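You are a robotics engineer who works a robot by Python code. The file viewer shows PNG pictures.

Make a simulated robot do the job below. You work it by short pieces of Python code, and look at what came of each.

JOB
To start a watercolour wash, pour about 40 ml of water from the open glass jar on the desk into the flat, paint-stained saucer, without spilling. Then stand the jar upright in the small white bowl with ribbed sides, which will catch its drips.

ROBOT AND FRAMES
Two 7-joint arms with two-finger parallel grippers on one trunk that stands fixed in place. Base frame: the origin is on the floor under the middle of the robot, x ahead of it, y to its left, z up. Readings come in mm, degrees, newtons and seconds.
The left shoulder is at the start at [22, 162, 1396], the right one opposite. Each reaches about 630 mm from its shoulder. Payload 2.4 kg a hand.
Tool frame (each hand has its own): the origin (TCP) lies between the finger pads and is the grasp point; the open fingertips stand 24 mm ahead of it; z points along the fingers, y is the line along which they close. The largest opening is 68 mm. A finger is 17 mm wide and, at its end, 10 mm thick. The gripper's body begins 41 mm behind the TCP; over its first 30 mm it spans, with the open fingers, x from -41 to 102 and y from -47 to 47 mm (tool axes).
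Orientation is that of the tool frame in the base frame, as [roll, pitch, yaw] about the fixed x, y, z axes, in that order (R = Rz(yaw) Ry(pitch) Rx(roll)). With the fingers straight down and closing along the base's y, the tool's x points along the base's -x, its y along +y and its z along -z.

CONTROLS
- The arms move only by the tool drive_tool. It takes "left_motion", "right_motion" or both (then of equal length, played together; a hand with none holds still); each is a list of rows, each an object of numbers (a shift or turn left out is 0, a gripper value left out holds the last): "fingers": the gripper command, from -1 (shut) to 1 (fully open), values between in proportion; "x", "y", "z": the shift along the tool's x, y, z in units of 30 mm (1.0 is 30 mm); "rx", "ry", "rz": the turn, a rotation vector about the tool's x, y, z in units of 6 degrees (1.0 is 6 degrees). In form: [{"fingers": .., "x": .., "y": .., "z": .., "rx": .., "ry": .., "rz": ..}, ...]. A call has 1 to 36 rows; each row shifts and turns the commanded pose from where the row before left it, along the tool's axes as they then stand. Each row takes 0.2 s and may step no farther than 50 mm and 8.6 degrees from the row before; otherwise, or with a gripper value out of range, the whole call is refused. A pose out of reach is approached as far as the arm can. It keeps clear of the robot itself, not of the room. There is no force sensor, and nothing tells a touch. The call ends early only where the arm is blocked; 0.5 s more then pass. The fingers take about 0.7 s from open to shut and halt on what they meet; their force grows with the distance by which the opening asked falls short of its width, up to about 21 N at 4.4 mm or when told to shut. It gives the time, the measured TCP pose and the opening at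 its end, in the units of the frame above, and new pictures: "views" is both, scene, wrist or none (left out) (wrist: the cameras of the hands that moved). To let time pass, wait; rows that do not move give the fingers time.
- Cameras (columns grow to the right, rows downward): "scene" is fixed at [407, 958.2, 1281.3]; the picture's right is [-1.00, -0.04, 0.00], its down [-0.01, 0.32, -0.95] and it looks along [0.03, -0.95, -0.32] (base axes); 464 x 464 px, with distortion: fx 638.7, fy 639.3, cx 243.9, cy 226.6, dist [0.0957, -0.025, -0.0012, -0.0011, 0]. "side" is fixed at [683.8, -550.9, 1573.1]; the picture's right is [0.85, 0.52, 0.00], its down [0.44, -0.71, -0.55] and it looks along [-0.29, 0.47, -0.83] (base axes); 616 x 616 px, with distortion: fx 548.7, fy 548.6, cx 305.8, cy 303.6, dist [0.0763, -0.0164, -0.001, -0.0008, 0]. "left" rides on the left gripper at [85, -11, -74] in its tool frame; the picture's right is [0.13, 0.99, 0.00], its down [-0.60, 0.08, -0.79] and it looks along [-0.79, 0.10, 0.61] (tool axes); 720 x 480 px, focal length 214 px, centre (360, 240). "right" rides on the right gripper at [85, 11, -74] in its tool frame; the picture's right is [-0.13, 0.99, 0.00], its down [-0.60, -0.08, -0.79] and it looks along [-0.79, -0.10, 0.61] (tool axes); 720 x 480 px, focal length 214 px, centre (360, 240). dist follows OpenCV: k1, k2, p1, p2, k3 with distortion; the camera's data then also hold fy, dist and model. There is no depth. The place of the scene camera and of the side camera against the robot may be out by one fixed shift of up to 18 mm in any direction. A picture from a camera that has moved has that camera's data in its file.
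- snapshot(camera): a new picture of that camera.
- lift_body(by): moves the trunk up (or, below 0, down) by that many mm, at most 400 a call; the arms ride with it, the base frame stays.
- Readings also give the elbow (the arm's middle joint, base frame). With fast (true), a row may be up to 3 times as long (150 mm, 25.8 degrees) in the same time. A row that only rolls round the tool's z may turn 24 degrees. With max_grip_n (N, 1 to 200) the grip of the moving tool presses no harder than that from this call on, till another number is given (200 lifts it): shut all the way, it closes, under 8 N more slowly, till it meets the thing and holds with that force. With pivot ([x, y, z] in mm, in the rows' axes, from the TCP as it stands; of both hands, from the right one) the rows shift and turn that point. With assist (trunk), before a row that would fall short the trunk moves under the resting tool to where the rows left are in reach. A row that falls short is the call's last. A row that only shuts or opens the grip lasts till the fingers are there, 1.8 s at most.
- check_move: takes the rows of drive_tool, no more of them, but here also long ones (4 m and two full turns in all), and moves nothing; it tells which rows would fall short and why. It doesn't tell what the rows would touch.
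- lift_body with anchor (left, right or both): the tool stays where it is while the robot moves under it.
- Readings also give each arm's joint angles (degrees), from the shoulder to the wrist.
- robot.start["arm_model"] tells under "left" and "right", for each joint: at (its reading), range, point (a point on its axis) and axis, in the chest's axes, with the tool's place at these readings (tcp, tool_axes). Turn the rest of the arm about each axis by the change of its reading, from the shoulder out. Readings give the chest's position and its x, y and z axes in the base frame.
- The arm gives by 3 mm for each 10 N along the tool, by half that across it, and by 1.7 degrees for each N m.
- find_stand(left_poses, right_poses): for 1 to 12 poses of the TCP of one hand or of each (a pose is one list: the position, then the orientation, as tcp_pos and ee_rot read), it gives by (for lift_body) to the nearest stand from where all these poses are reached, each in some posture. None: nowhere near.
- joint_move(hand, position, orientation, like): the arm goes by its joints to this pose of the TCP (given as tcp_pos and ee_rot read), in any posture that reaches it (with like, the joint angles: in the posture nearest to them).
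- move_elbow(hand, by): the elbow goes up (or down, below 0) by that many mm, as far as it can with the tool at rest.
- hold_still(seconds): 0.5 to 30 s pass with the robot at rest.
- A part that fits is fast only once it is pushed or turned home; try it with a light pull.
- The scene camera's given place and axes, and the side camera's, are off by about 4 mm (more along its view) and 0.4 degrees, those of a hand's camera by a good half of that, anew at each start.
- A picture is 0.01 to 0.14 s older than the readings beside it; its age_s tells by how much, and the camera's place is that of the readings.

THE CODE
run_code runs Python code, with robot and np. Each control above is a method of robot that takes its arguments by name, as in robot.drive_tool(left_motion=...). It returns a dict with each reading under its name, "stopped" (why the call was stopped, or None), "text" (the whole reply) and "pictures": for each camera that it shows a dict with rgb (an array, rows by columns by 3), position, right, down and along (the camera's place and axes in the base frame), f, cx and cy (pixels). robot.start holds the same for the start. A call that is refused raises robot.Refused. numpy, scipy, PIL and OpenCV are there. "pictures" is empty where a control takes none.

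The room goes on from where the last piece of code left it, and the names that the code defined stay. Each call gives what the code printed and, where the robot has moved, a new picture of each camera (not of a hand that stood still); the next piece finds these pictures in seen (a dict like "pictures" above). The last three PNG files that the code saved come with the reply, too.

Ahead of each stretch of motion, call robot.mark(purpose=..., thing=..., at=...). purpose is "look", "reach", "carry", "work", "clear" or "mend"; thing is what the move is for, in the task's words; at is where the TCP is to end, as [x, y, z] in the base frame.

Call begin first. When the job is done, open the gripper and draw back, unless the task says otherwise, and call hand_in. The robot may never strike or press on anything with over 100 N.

Request:
begin()

```text
The code runs in /workdir/runs/start0.
time_s: 0.0
left_tcp_pos: [271.4, 54.2, 1066.1]
left_ee_rot: [179.8, 0.0, 179.9]
left_opening: 67.8
left_joint angles: [8.7, -0.1, -25.7, 108.1, 3.7, -115.3, 27.0]
left_elbow: [77.8, 148.1, 1162.8]
right_tcp_pos: [260.4, -201.8, 1030.2]
right_ee_rot: [180.0, -0.1, 179.9]
right_opening: 68.1
right_joint angles: [14.2, 49.0, -42.1, 109.4, 44.7, -85.0, 42.0]
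right_elbow: [80.1, -329.4, 1234.2]
trunk travel left (down, up): [-609.0, 241.0]
chest position: [6.4, -2.2, 1396.7]
chest axes: [[0.9999, -0.0002, -0.0128], [0.0002, 1.0, 0.0013], [0.0128, -0.0013, 0.9999]]
at 0 s; pictures: scene, right, left, side
```

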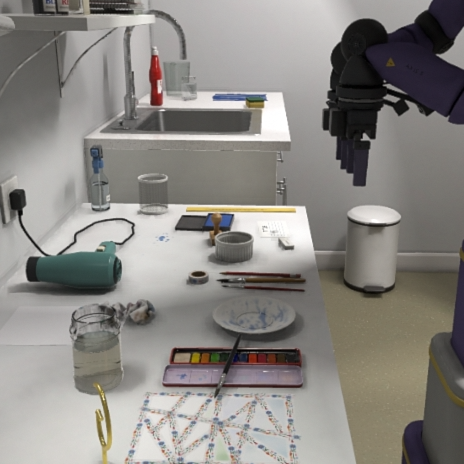

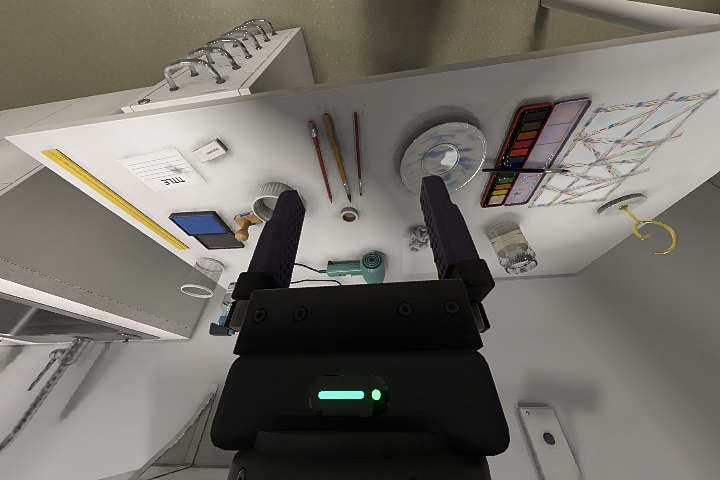

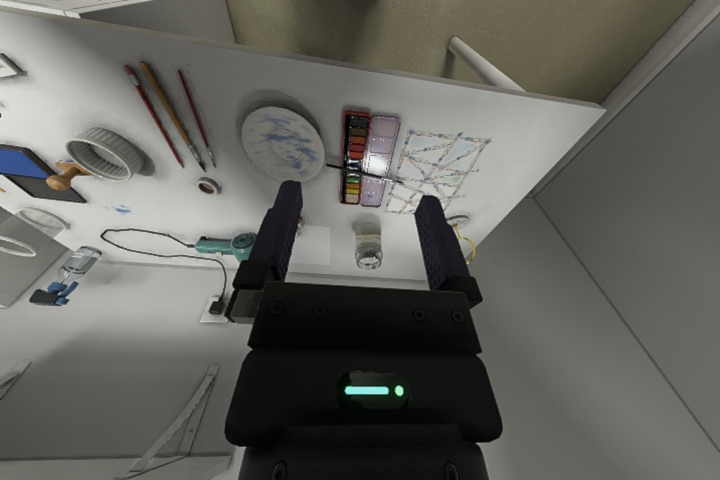

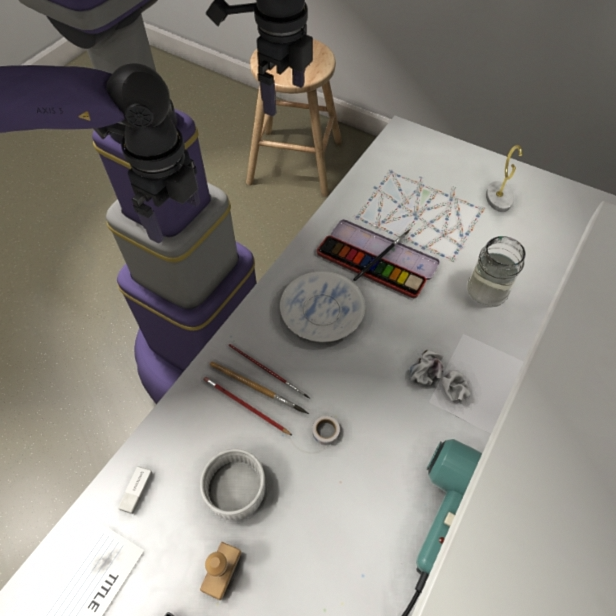

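```python
import numpy as np, cv2, json
from PIL import Image
s=robot.start
print(s.keys())
for k,v in s.items():
    if k!='pictures': print(k, v)
for c,p in s['pictures'].items():
    print(c,{k:(v if k!='rgb' else v.shape) for k,v in p.items()})
def crop(p,box,z,name):
    im=Image.fromarray(p['rgb'] if isinstance(p,dict) else p).crop(box)
    im=im.resize((im.width*z,im.height*z),Image.BICUBIC); im.save(name); return im
P0=s['pictures']
crop(P0['scene'],(50,280,150,410),8,'a.png')
crop(P0['side'],(450,215,550,325),8,'b.png')
crop(P0['left'],(330,200,410,290),10,'c.png')
```

```text
dict_keys(['stopped', 'text', 'time_s', 'left_tcp_pos', 'left_ee_rot', 'left_opening', 'left_joint angles', 'left_elbow', 'right_tcp_pos', 'right_ee_rot', 'right_opening', 'right_joint angles', 'right_elbow', 'trunk travel left (down, up)', 'chest position', 'chest axes', 'pictures', 'arm_model'])
stopped None
text time_s: 0.0
left_tcp_pos: [271.4, 54.2, 1066.1]
left_ee_rot: [179.8, 0.0, 179.9]
left_opening: 67.8
left_joint angles: [8.7, -0.1, -25.7, 108.1, 3.7, -115.3, 27.0]
left_elbow: [77.8, 148.1, 1162.8]
right_tcp_pos: [260.4, -201.8, 1030.2]
right_ee_rot: [180.0, -0.1, 179.9]
right_opening: 68.1
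right_joint angles: [14.2, 49.0, -42.1, 109.4, 44.7, -85.0, 42.0]
right_elbow: [80.1, -329.4, 1234.2]
trunk travel left (down, up): [-609.0, 241.0]
chest position: [6.4, -2.2, 1396.7]
chest axes: [[0.9999, -0.0002, -0.0128], [0.0002, 1.0, 0.0013], [0.0128, -0.0013, 0.9999]]
time_s 0.0
left_tcp_pos [271.4, 54.2, 1066.1]
left_ee_rot [179.8, 0.0, 179.9]
left_opening 67.8
left_joint angles [8.7, -0.1, -25.7, 108.1, 3.7, -115.3, 27.0]
left_elbow [77.8, 148.1, 1162.8]
right_tcp_pos [260.4, -201.8, 1030.2]
right_ee_rot [180.0, -0.1, 179.9]
right_opening 68.1
right_joint angles [14.2, 49.0, -42.1, 109.4, 44.7, -85.0, 42.0]
right_elbow [80.1, -329.4, 1234.2]
trunk travel left (down, up) [-609.0, 241.0]
chest position [6.4, -2.2, 1396.7]
chest axes [[0.9999, -0.0002, -0.0128], [0.0002, 1.0, 0.0013], [0.0128, -0.0013, 0.9999]]
arm_model {'left': {'at': [8.67, -0.09, -25.65, 108.1, 3.75, -115.31, 27.04], 'range': [[-66.0, 170.0], [-23.0, 147.0], [-147.0, 147.0], [2.0, 144.0], [-164.0, 164.0], [-115.0, 115.0], [-172.0, 172.0]], 'point': [[15.9, 102.9, 0.2], [15.9, 164.1, 0.1], [26.9, 163.9, -70.8], [76.0, 152.0, -232.6], [143.5, 119.4, -225.0], [263.4, 57.8, -159.0], [264.2, 57.7, -214.0]], 'axis': [[0.0, -1.0, 0.0013], [0.9881, 0.0002, 0.1536], [-0.1536, 0.0029, 0.9881], [-0.428, -0.9015, -0.0639], [-0.7988, 0.4104, -0.4398], [-0.4547, -0.8906, -0.0052], [-0.0144, 0.0015, 0.9999]], 'slides': [False, False, False, False, False, False, False], 'tcp': [265.8, 57.6, -325.0], 'tool_axes': [[-0.9999, 0.0001, -0.0144], [0.0001, 1.0, -0.0015], [0.0144, -0.0015, -0.9999]]}, 'right': {'at': [14.2, 48.95, -42.14, 109.45, 44.68, -84.97, 42.02], 'range': [[-66.0, 170.0], [-23.0, 147.0], [-147.0, 147.0], [2.0, 144.0], [-164.0, 164.0], [-115.0, 115.0], [-172.0, 172.0]], 'point': [[15.9, -99.3, 0.4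], [15.9, -160.4, 0.5], [27.6, -214.6, -45.1], [77.0, -329.5, -159.5], [140.7, -297.2, -183.3], [252.1, -197.1, -195.0], [252.9, -197.2, -250.0]], 'axis': [[0.0, -1.0, 0.0013], [-0.9687, -0.0003, -0.2482], [0.163, -0.755, -0.6352], [0.5112, -0.486, 0.7088], [0.7415, 0.6665, -0.0778], [0.6691, -0.7431, 0.011], [0.0147, -0.0016, -0.9999]], 'slides': [False, False, False, False, False, False, False], 'tcp': [254.5, -197.4, -361.0], 'tool_axes': [[-0.9999, 0.0002, -0.0147], [0.0002, 1.0, -0.0016], [0.0147, -0.0016, -0.9999]]}}
scene {'position': array([ 407. ,  958.2, 1281.3]), 'right': array([-0.9994, -0.0354,  0.    ]), 'down': array([-0.0112,  0.3168, -0.9484]), 'along': array([ 0.0336, -0.9478, -0.317 ]), 'f': 638.7, 'cx': 243.9, 'cy': 226.6, 'fy': 639.3, 'dist': array([ 0.0957, -0.025 , -0.0012, -0.0011,  0.    ]), 'model': 'radial', 'age_s': 0.129, 'rgb': (464, 464, 3)}
right {'position': array([ 174.9, -190.6, 1103.2]), 'right': array([1.297e-01, 9.916e-01, 2.000e-04]), 'down': array([ 0.6043, -0.0792,  0.7929]), 'along': array([ 0.7862, -0.1026, -0.6094]), 'f': 214.3, 'cx': 360.0, 'cy': 240.0, 'age_s': 0.053, 'rgb': (480, 720, 3)}
left {'position': array([ 184.5,   44.3, 1141.7]), 'right': array([-1.284e-01,  9.918e-01,  2.000e-04]), 'down': array([0.6053, 0.0782, 0.7922]), 'along': array([ 0.7856,  0.1018, -0.6103]), 'f': 214.3, 'cx': 360.0, 'cy': 240.0, 'age_s': 0.031, 'rgb': (480, 720, 3)}
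side {'position': array([ 683.8, -550.9, 1573.1]), 'right': array([0.8515, 0.5243, 0.    ]), 'down': array([ 0.4366, -0.709 , -0.5539]), 'along': array([-0.2904,  0.4716, -0.8326]), 'f': 548.7, 'cx': 305.8, 'cy': 303.6, 'fy': 548.6, 'dist': array([ 0.0763, -0.0164, -0.001 , -0.0008,  0.    ]), 'model': 'radial', 'age_s': 0.086, 'rgb': (616, 616, 3)}
at 0 s; pictures: a.png, b.png, c.png
```

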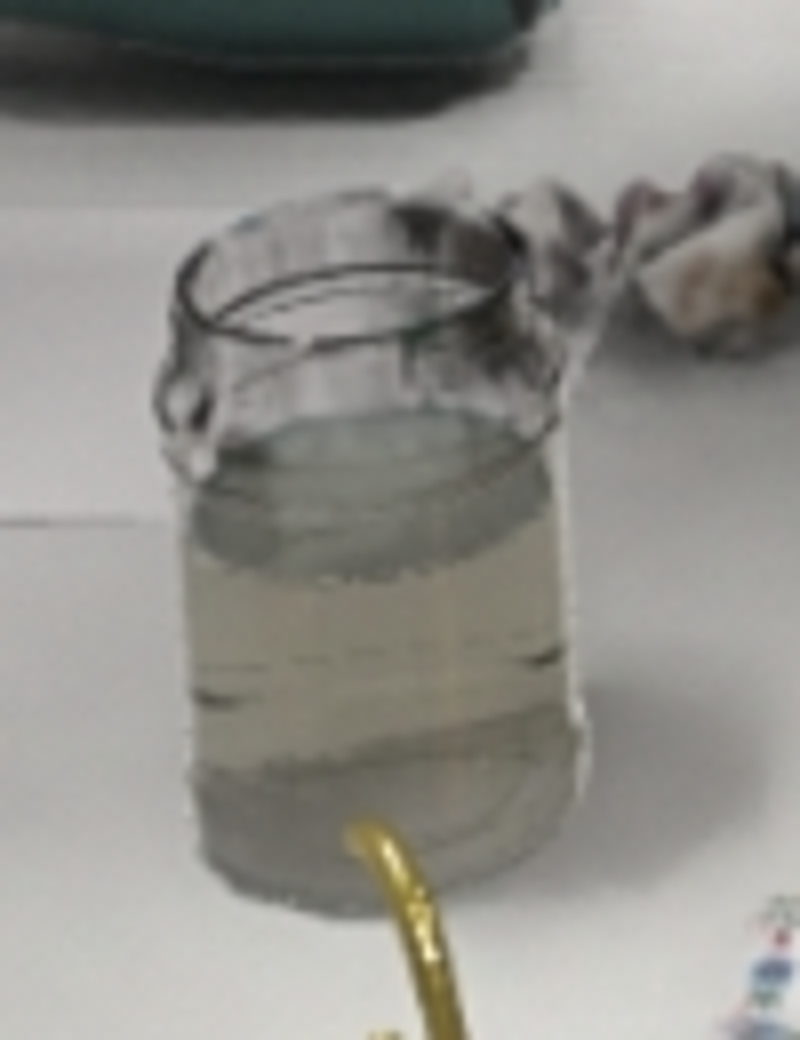

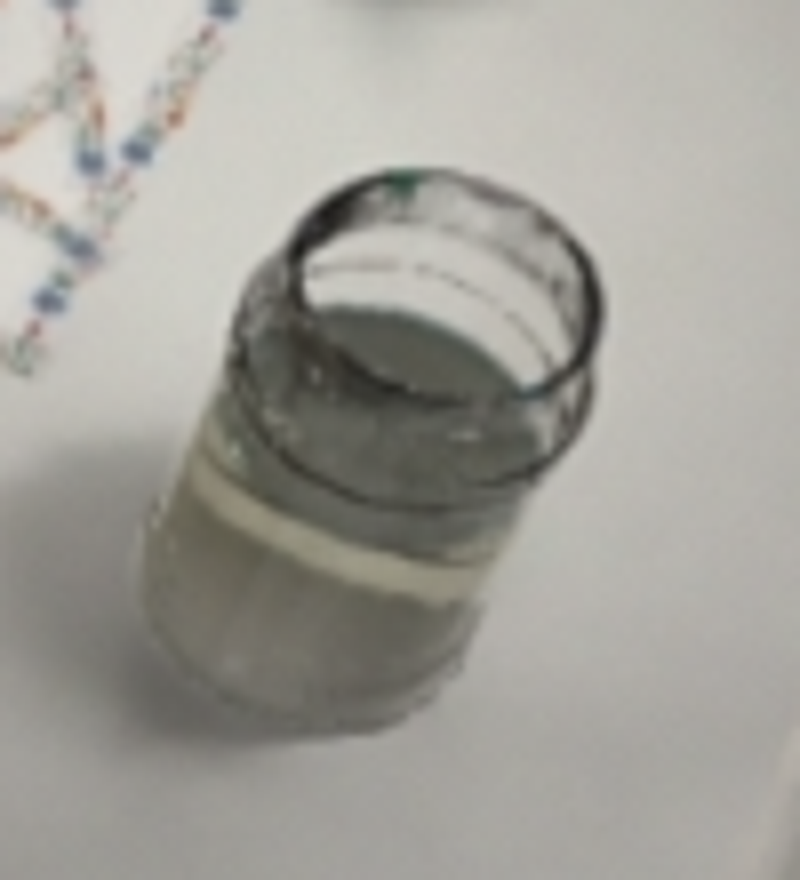

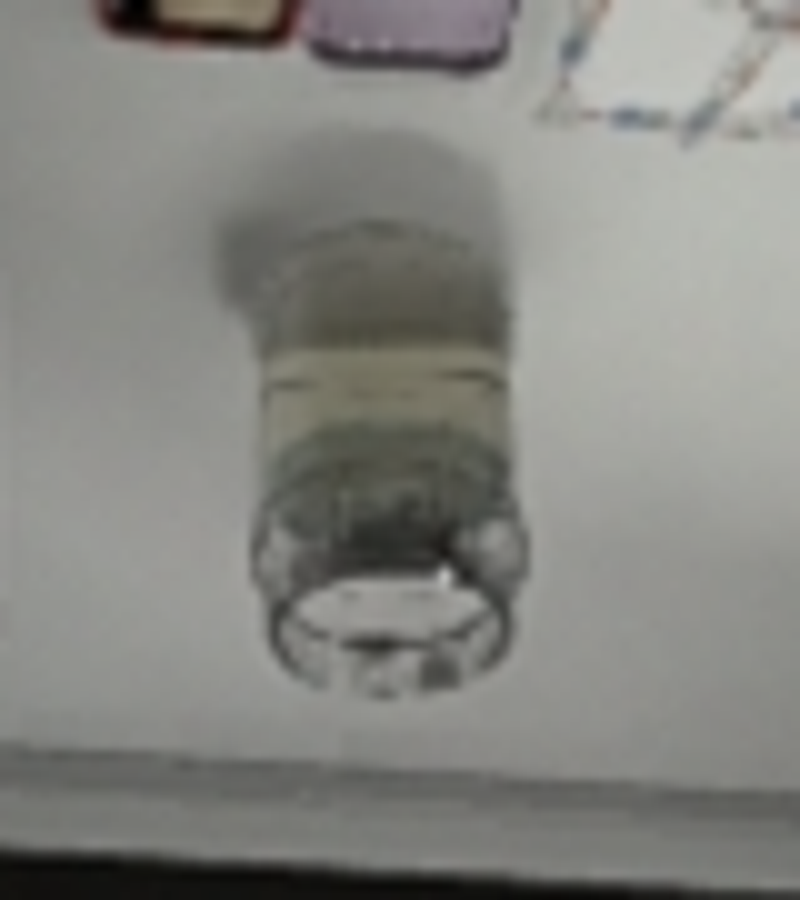

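```python
from scipy.spatial.transform import Rotation as Rot
from scipy.optimize import least_squares
def proj(p,X):
    X=np.atleast_2d(np.array(X,float))-p['position']
    x=X@p['right']/(X@p['along']); y=X@p['down']/(X@p['along'])
    if 'dist' in p:
        k1,k2,p1,p2,k3=p['dist']; r2=x*x+y*y; g=1+k1*r2+k2*r2*r2+k3*r2**3
        x,y=x*g+2*p1*x*y+p2*(r2+2*x*x), y*g+p1*(r2+2*y*y)+2*p2*x*y
    return np.stack([p['f']*x+p['cx'],p.get('fy',p['f'])*y+p['cy']],-1)
def ray(p,u,v):
    K=np.array([[p['f'],0,p['cx']],[0,p.get('fy',p['f']),p['cy']],[0,0,1.]])
    q=cv2.undistortPoints(np.array([[[u,v]]],float),K,np.array(p.get('dist',np.zeros(5)),float))[0,0]
    d=q[0]*p['right']+q[1]*p['down']+p['along']; return d/np.linalg.norm(d)
def onz(p,u,v,z):
    d=ray(p,u,v); return p['position']+d*(z-p['position'][2])/d[2]
def tri(obs):
    A=np.zeros((3,3));b=np.zeros(3)
    for p,u,v in obs:
        d=ray(p,u,v);M=np.eye(3)-np.outer(d,d);A+=M;b+=M@p['position']
    X=np.linalg.solve(A,b)
    return X,[np.round(proj(p,X)[0]-[u,v],1) for p,u,v in obs]
def avg(cam,n=6):
    ps=[robot.snapshot(camera=cam)['pictures'][cam] for i in range(n)]
    q=dict(ps[-1]); q['rgb']=np.mean([p['rgb'].astype(float) for p in ps],0).round().astype(np.uint8); return q
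A0={c:avg(c) for c in ['scene','side','left','right']}
for c in A0: print(c,A0[c]['position'],A0[c]['along'])
print(robot.snapshot(camera='scene')['text'])
crop(A0['scene'],(0,170,340,464),4,'a.png')
crop(A0['side'],(180,100,616,616),3,'b.png')
crop(A0['left'],(0,40,520,300),3,'c.png')
```

```text
scene [ 407.   958.2 1281.3] [ 0.0336 -0.9478 -0.317 ]
side [ 683.8 -550.9 1573.1] [-0.2904  0.4716 -0.8326]
left [ 184.5   44.3 1141.7] [ 0.7856  0.1018 -0.6103]
right [ 174.9 -190.6 1103.2] [ 0.7862 -0.1026 -0.6094]
taken
at 0 s; pictures: a.png, b.png, c.png
```

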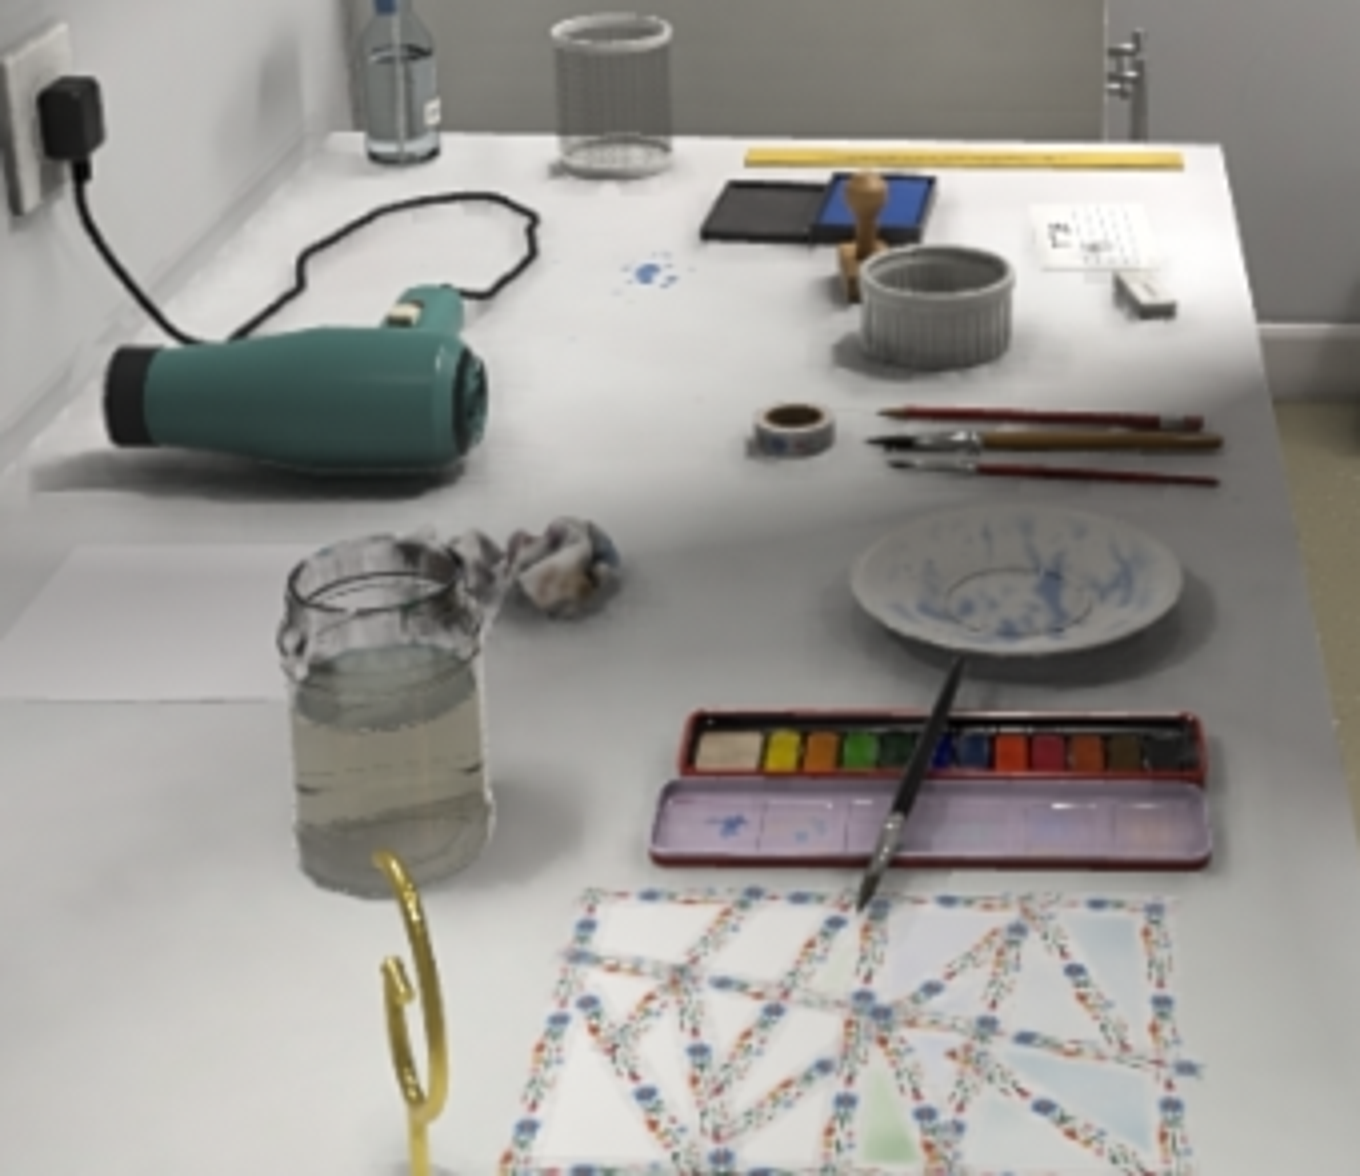

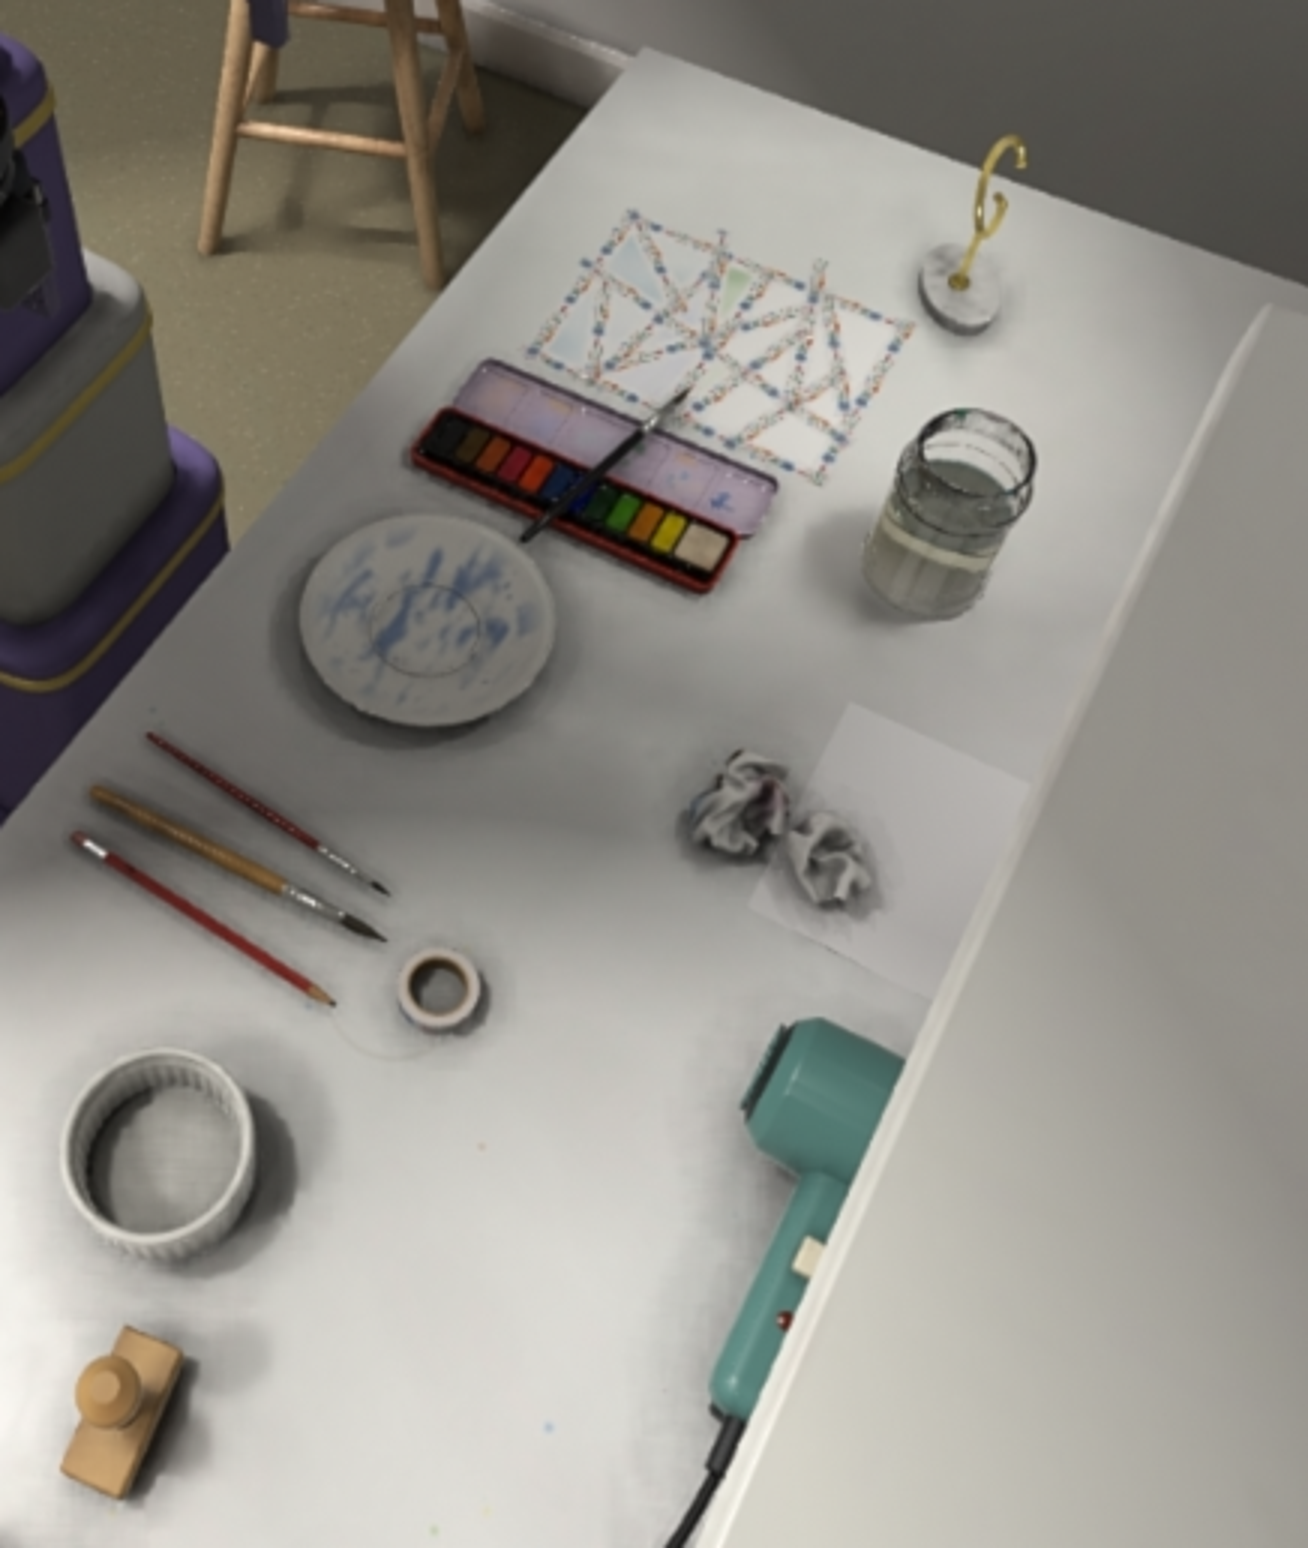

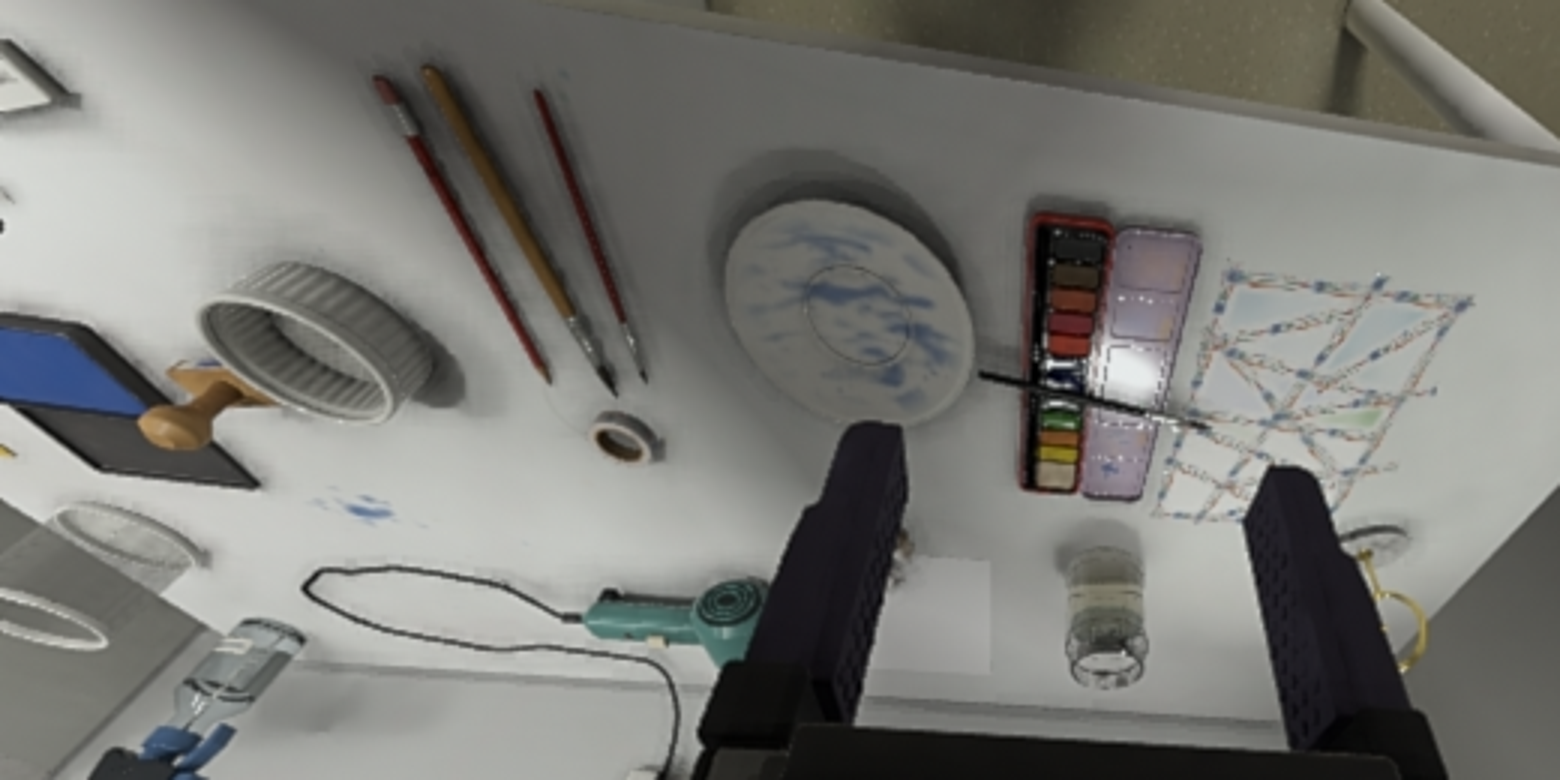

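```python
crop(A0['right'],(200,80,720,300),3,'a.png')
crop(A0['right'],(0,60,400,330),3,'b.png')
crop(A0['scene'],(0,0,464,464),2,'c.png')
```

```text
at 0 s; pictures: a.png, b.png, c.png
```

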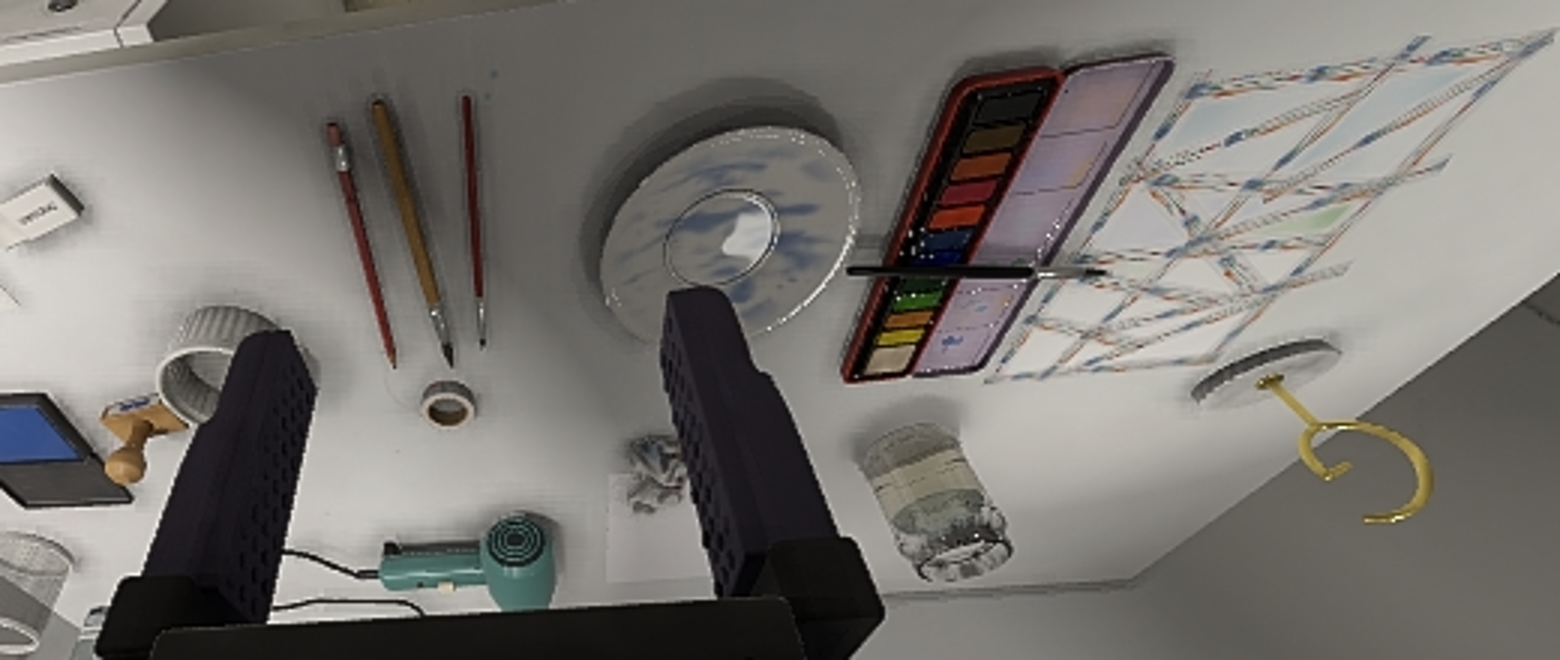

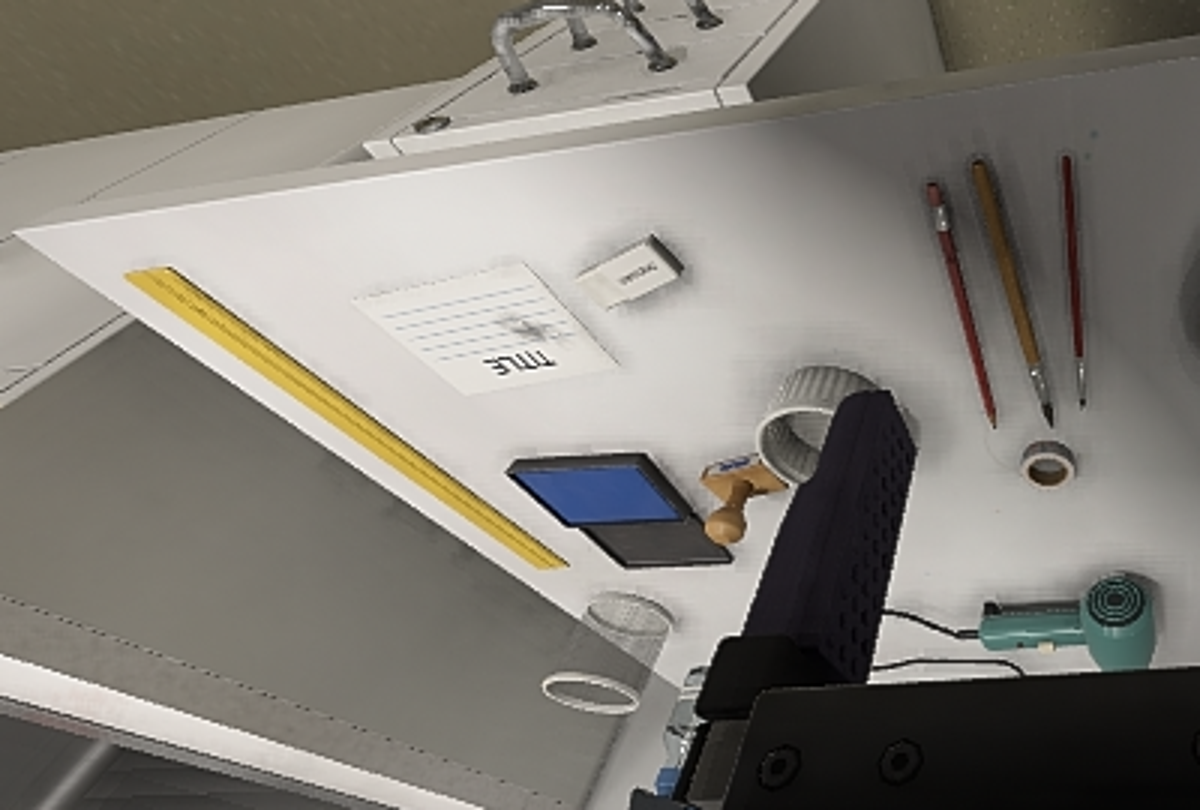

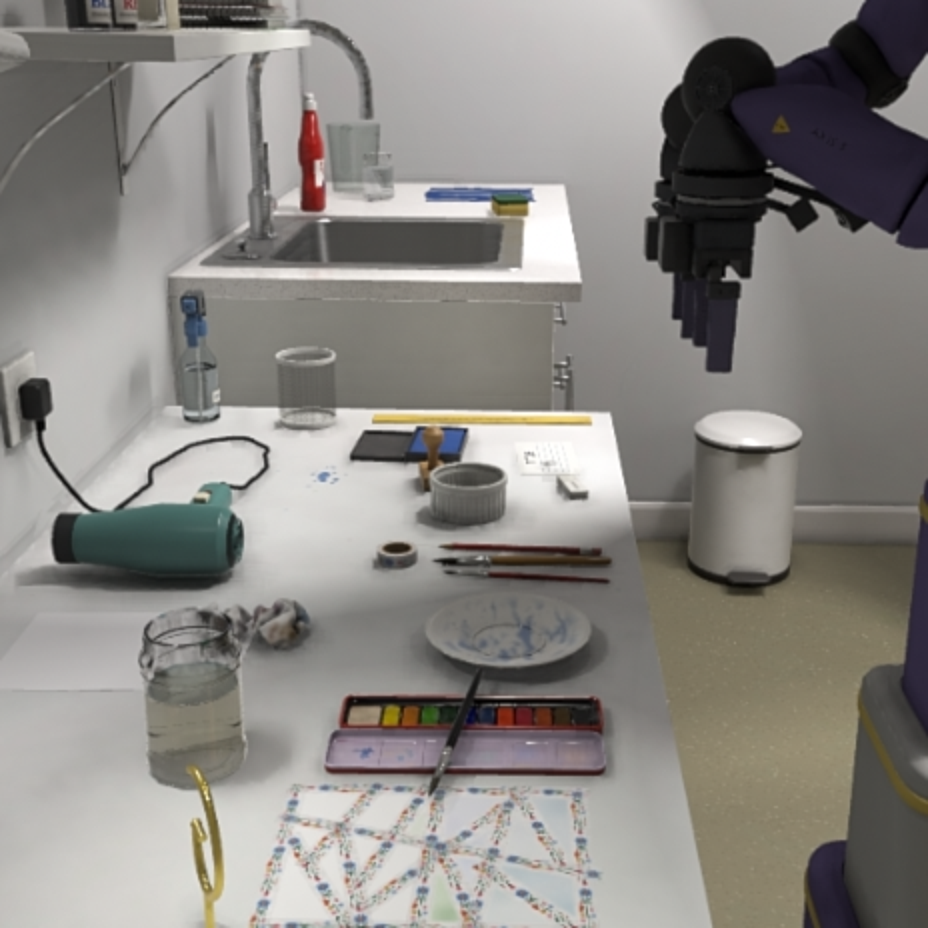

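```python
def S(x,y): return (x/4,170+y/4)
def D(x,y): return (180+x/3,100+y/3)
def L(x,y): return (x/3,40+y/3)
def Ra(x,y): return (200+x/3,80+y/3)
def Rb(x,y): return (x/3,60+y/3)
LM={
'pen_tip':dict(scene=S(878,413),side=D(335,1004),left=L(551,385),right=Ra(395,368)),
'pen_end':dict(scene=S(1203,423),side=D(73,836),left=L(379,77),right=Ra(332,123)),
'b1_tip':dict(scene=S(865,441),side=D(386,940),left=L(615,395),right=Ra(451,367)),
'b1_end':dict(scene=S(1222,442),side=D(92,791),left=L(427,67),right=Ra(377,100)),
'b2_tip':dict(scene=S(888,463),side=D(389,893),left=L(646,382),right=Ra(483,349)),
'b2_end':dict(scene=S(1219,483),side=D(147,735),left=L(537,90),right=Ra(467,96)),
'b3_end':dict(scene=S(961,657),side=D(523,541),left=L(979,374),right=Ra(847,271)),
'b3_tip':dict(scene=S(860,910),side=D(689,390),left=L(1212,428),right=Ra(1108,272)),
'tape':dict(scene=S(794,415),side=D(440,986),left=L(620,440),right=Ra(448,406)),
'dot1*':dict(scene=S(1155,908),side=D(533,352),left=L(1235,275),right=Ra(1195,91)),
'dot2*':dict(side=D(632,215),left=L(1465,302),right=Ra(1537,42)),
'knob':dict(scene=S(866,193),side=D(107,1391),left=L(174,427),right=Ra(125,464)),
'hook':dict(side=D(959,282),left=L(1366,557),right=Ra(1269,382)),
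'corner_r*':dict(scene=S(1221,145),right=Rb(14,232)),
'splash*':dict(scene=S(648,272),left=L(368,512)),
'paper1*':dict(side=D(853,704),left=L(990,561)),
'paper2*':dict(side=D(750,905),right=Ra(609,475)),
'yellow':dict(scene=S(783,750),side=D(670,533),left=L(1058,453),right=Ra(901,337)),
'red':dict(scene=S(1011,752),side=D(537,473),left=L(1069,345),right=Ra(956,217)),
'dot3*':dict(scene=S(1186,1068),side=D(586,263),left=L(1380,283),right=Ra(1413,46)),
}
for k,o in LM.items():
    X,e=tri([(A0[c],*o[c]) for c in o]); print(k,X.round(1),e)
cams=['scene','side','left','right']
def adj(p,d):
    q=dict(p); R=Rot.from_rotvec(np.radians(d[3:6])).as_matrix()
    q['position']=p['position']+d[:3]
    for k in ['right','down','along']: q[k]=R@p[k]
    return q
X0=np.array([tri([(A0[c],*o[c]) for c in o])[0] for o in LM.values()])
def res(x):
    C={c:adj(A0[c],x[6*i:6*i+6]) for i,c in enumerate(cams)}
    sh=x[24:27]; zd=x[27]; X=x[28:].reshape(-1,3); r=[]
    for (k,o),Xi in zip(LM.items(),X):
        for c in o: r+=list((proj(C[c],Xi)[0]-o[c])/0.5)
        if k.endswith('*'): r.append((Xi[2]-zd)/0.5)
    for i,c in enumerate(cams):
        d=x[6*i:6*i+6]
        if i<2: r+=list((d[:3]-sh)/4)+list(d[3:]/0.35)
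        else: r+=list(d[:3]/1.7)+list(d[3:]/0.25)
    r+=list(sh/9)
    return np.array(r)
f=least_squares(res,np.r_[np.zeros(27),850,X0.ravel()],loss='soft_l1')
x=f.x; print(x[:24].reshape(4,6).round(2),x[24:28].round(1),np.sqrt(np.mean(f.fun**2)))
cov=np.linalg.inv(f.jac.T@f.jac); print(np.sqrt(np.diag(cov))[:34].round(1))
C0={c:adj(A0[c],x[6*i:6*i+6]) for i,c in enumerate(cams)}; DC={c:x[6*i:6*i+6] for i,c in enumerate(cams)}
for (k,o),Xi in zip(LM.items(),x[28:].reshape(-1,3)): print(k,Xi.round(1),[np.round(proj(C0[c],Xi)[0]-o[c],1) for c in o])
ZD=x[27]
```

```text
pen_tip [ 501.7 -299.6  744. ] [array([1. , 4.9]), array([-0.8, -2.3]), array([-2.8,  1.3]), array([-0.6,  2.7])]
pen_end [ 325.8 -293.2  743.8] [array([2.4, 4.8]), array([-0.6, -2.8]), array([-3.1,  2.6]), array([-1.3,  4.7])]
b1_tip [ 505.1 -256.9  745.5] [array([1.1, 5.3]), array([-1.7, -2.3]), array([-2.4,  2. ]), array([-0.5,  2.8])]
b1_end [ 317.7 -265.8  745.1] [array([2.3, 4.8]), array([-0.9, -2.9]), array([-3.2,  2.3]), array([-1.2,  5.2])]
b2_tip [ 491.7 -231.6  744.2] [array([1. , 5.5]), array([-1.5, -2.8]), array([-2.5,  1.9]), array([-0.8,  2.8])]
b2_end [ 321.8 -219.1  743. ] [array([2.4, 4.9]), array([-0.7, -3.1]), array([-3.3,  2.6]), array([-1.5,  4.6])]
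b3_end [443.7   3.2 761.3] [array([1.9, 6.1]), array([-1.6, -2.9]), array([-3.1,  2. ]), array([-0.7,  3.2])]
b3_tip [473.1 173.5 752.3] [array([1.9, 6.8]), array([-2.3, -3. ]), array([-3.2,  1.8]), array([-0.9,  3.2])]
tape [ 542.3 -266.1  752.4] [array([1.3, 6.7]), array([-2.4, -2.8]), array([-2.4,  2.3]), array([-0.8,  3.6])]
dot1* [366.5 156.2 745.1] [array([2.7, 6.2]), array([-2.2, -3.2]), array([-4.3,  2.8]), array([-1.3,  3.9])]
dot2* [365.3 321.7 729.2] [array([ 0.4, -0.9]), array([-0.5, -0. ]), array([-1.2, -0.4])]
knob [ 522.8 -510.7  799.6] [array([1.1, 4.3]), array([-1.1, -1.1]), array([-2.4,  1.5]), array([-0.4,  3.1])]
hook [593.6 362.5 745. ] [array([ 0.8, -1. ]), array([-0.7, -0.7]), array([0.2, 0. ])]
corner_r* [ 285.4 -822.6  743.8] [array([2.3, 2. ]), array([1.3, 5.5])]
splash* [ 657.6 -517.2  748.7] [array([1.4, 2.8]), array([-1.5,  2.7])]
paper1* [663.4  17.8 730.1] [array([ 0.2, -0.1]), array([-0.1, -0.1])]
paper2* [ 664.7 -131.5  730. ] [array([-0.1,  0.2]), array([0.1, 0.1])]
yellow [513.4  63.5 750.4] [array([1.1, 6.9]), array([-2.5, -3.3]), array([-2.7,  2. ]), array([-1. ,  2.8])]
red [421.4  61.3 751.1] [array([2. , 6.2]), array([-2.1, -2.9]), array([-3.2,  2.2]), array([-0.9,  3.6])]
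dot3* [358.7 246.4 746.2] [array([3.6, 6.1]), array([-2.4, -2.7]), array([-4.3,  2.4]), array([-2.2,  5.1])]
[[-5.61 12.52 -7.65 -0.    0.18 -0.08]
 [-9.87  8.95 -9.34  0.22  0.16  0.08]
 [-0.15 -1.21 -0.61 -0.08 -0.02 -0.05]
 [ 0.35  0.83  0.88  0.06 -0.17  0.31]] [ -7.    9.9  -7.9 742.4] 0.5191672185372901
[3.8 5.1 4.  0.1 0.2 0.2 4.2 3.5 4.2 0.2 0.2 0.2 1.4 1.8 1.5 0.1 0.2 0.2
 1.4 1.7 1.6 0.1 0.2 0.2 4.5 4.2 4.4 2.4 2.3 2.3 2.5 1.8 2.1 2.4]
pen_tip [ 495.  -292.8  745.8] [array([-0.1, -0.3]), array([0.5, 0. ]), array([-0.3, -0.3]), array([ 0.2, -0.3])]
pen_end [ 321.1 -287.3  744.8] [array([ 0.2, -0. ]), array([ 0.3, -0. ]), array([ 0.1, -0.1]), array([-0.2,  0.1])]
b1_tip [ 498.5 -250.7  747.1] [array([ 0.1, -0.1]), array([-0.3,  0.2]), array([0.1, 0.3]), array([ 0.3, -0.2])]
b1_end [ 313.1 -260.3  745.6] [array([-0., -0.]), array([ 0., -0.]), array([ 0.1, -0.4]), array([-0. ,  0.4])]
b2_tip [ 485.5 -225.9  745.4] [array([-0.2,  0.1]), array([-0.1, -0.1]), array([-0.1,  0.2]), array([-0. , -0.2])]
b2_end [ 317.3 -214.1  743.1] [array([-0. , -0.1]), array([ 0.4, -0.1]), array([ 0. , -0.1]), array([-0.2, -0.1])]
b3_end [438.6   6.8 760.4] [array([-0. , -0.1]), array([0.2, 0.1]), array([-0.3, -0. ]), array([ 0.3, -0.2])]
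b3_tip [468.1 177.5 750.2] [array([-0.1, -0.1]), array([ 0.1, -0.1]), array([ 0.1, -0.1]), array([-0.1, -0.2])]
tape [ 535.9 -259.8  753.7] [array([0.2, 1.5]), array([-0.6,  0. ]), array([0.2, 0.8]), array([-0. ,  0.9])]
dot1* [362.1 160.6 742.4] [array([-0.2,  0. ]), array([-0.1, -0.2]), array([-0.4,  0.2]), array([ 0.1, -0.3])]
dot2* [359.3 311.2 742.4] [array([-0.1,  0.1]), array([-0.,  0.]), array([0.1, 0.1])]
knob [ 515.1 -499.9  802.3] [array([ 0.5, -0.1]), array([-0.1,  0.1]), array([ 0.3, -0.1]), array([-0.1,  0.3])]
hook [581.9 352.2 756.6] [array([ 0.1, -0.1]), array([-0.3, -0.4]), array([0.1, 0.1])]
corner_r* [ 282.4 -812.4  742.4] [array([-0.1, -0.1]), array([ 0. , -0.1])]
splash* [ 653.6 -517.8  742.5] [array([-0.1,  0.2]), array([-0.1, -0. ])]
paper1* [650.5  16.6 742.3] [array([-0.1, -0.1]), array([-0.1,  0.3])]
paper2* [ 652.4 -129.2  742.4] [array([-0. ,  0.1]), array([0.2, 0. ])]
yellow [507.8  67.2 749.6] [array([-0.3,  0.1]), array([-0.3, -0.3]), array([0. , 0.3]), array([-0.2, -0.2])]
red [416.6  65.  749.5] [array([-0.2, -0. ]), array([-0.2,  0.1]), array([-0.1,  0. ]), array([ 0.2, -0.1])]
dot3* [354.1 252.2 742.6] [array([0.5, 0.1]), array([0.1, 0. ]), array([ 0.4, -0.3]), array([-0.3,  0.5])]
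at 0 s; pictures: none, as the robot has not moved
```

```python
def circ(c,r,n=360,R=np.eye(3)):
    t=np.linspace(0,2*np.pi,n); return np.array(c)+np.stack([r*np.cos(t),r*np.sin(t),0*t],1)@R.T
def dcurve(P,pts):
    out=[]
    for q in pts:
        a=P[:-1];b=P[1:];ab=b-a;t=np.clip(((q-a)*ab).sum(1)/((ab*ab).sum(1)+1e-12),0,1)
        d=q-(a+t[:,None]*ab); n=np.linalg.norm(d,axis=1); i=n.argmin(); out.append(n[i]*np.sign(ab[i,0]*d[i,1]-ab[i,1]*d[i,0]))
    return out
def fitc(obs,x0):
    f=least_squares(lambda x:np.concatenate([dcurve(proj(p,circ(x[:3],x[3])),np.array(pts)) for p,pts in obs]),x0)
    return f.x.round(1),f.fun.round(1)
sa=fitc([(C0['scene'],[S(851,580),S(1184,578),S(1015,505),S(1020,657),S(900,632),S(1140,630)]),(C0['side'],[D(299,620),D(555,620),D(425,513),D(430,726),D(340,698),D(515,697)]),(C0['left'],[L(725,280),L(973,345),L(815,200),L(790,393),L(915,248)]),(C0['right'],[Ra(600,275),Ra(861,205),Ra(765,125),Ra(815,300),Ra(660,168)])],[420,-80,760,70]);print('saucer',sa)
sw=fitc([(C0['side'],[D(371,630),D(480,630),D(425,585),D(428,677)]),(C0['left'],[L(805,303),L(910,328),L(848,265),L(868,364)]),(C0['right'],[Ra(664,250),Ra(779,225),Ra(735,189),Ra(712,284)])],[420,-80,750,30]);print('well',sw)
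bo=fitc([(C0['scene'],[S(859,273),S(1016,271),S(938,245),S(938,299)]),(C0['side'],[D(62,1150),D(256,1140),D(162,1048),D(155,1243)]),(C0['left'],[L(198,320),L(396,402),L(235,297),L(360,422)]),(C0['right'],[Ra(156,380),Ra(205,347),Ra(185,425)])],[450,-400,790,45]);print('bowl outer',bo)
bi=fitc([(C0['scene'],[S(869,273),S(1006,271),S(938,249),S(938,292)]),(C0['side'],[D(73,1150),D(245,1140),D(162,1059),D(155,1232)])],[450,-400,790,45]);print('bowl inner',bi)
def S2(x,y): return (50+x/8,280+y/8)
def D2(x,y): return (450+x/8,215+y/8)
def L2(x,y): return (330+x/10,200+y/10)
jr=fitc([(C0['scene'],[S2(175,285),S2(525,250),S2(370,190),S2(330,347)]),(C0['side'],[D2(288,260),D2(605,315),D2(430,170),D2(465,405)]),(C0['left'],[L2(270,635),L2(513,630),L2(390,572),L2(390,697)])],[620,140,850,30]);print('jar rim',jr)
jw=fitc([(C0['scene'],[S2(188,520),S2(556,480),S2(410,408),S2(350,582)]),(C0['side'],[D2(370,305),D2(480,350),D2(400,555),D2(260,480)]),(C0['left'],[L2(385,422)])],[620,140,810,30]);print('jar water',jw)
crop(A0['scene'],(55,290,140,400),10,'a.png')
crop(A0['side'],(460,228,535,312),12,'b.png')
crop(A0['right'],(475,210,550,285),12,'c.png')
```

```text
saucer (array([417.2, -70.7, 761. ,  74.2]), array([-0.2,  0.8, -0.2,  1.1,  0.3,  0.3,  0.7,  0.1,  0.7, -0. ,  0.7,
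       -0.4, -0.1,  0. , -0. , -0.7, -2.6,  0.2, -0. ,  0.2,  0.6, -0.6]))
well (array([416.6, -70.8, 746.5,  32.8]), array([-0. , -0.5, -0.4,  0.2, -0.2, -0.2,  0. ,  0.2,  0.3,  0.9, -0.3,
       -0.2]))
bowl outer (array([ 469.4, -403.7,  786.6,   44.3]), array([-0.3,  0.7,  0.3,  0.2,  0.4,  0.3, -0. , -0. , -0.9,  0.3, -0.3,
       -1.2,  0.3, -0.4,  1.6]))
bowl inner (array([ 469.3, -404.2,  787.3,   39.4]), array([-0.5,  0.4, -0.4, -0.4, -0. ,  0.4, -0.2,  0. ]))
jar rim (array([648.3, 126. , 854.4,  31.2]), array([-0.3, -0.2,  0.2,  0.4,  0.2,  0.2, -0. ,  0. , -0. , -0.1, -0.4,
        0.1]))
jar water (array([648. , 125.5, 808.1,  32.9]), array([-0.3,  0.6, -0.1,  0.2,  0.1, -0.1,  0.9, -0.8, -1. ]))
at 0 s; pictures: a.png, b.png, c.png
```

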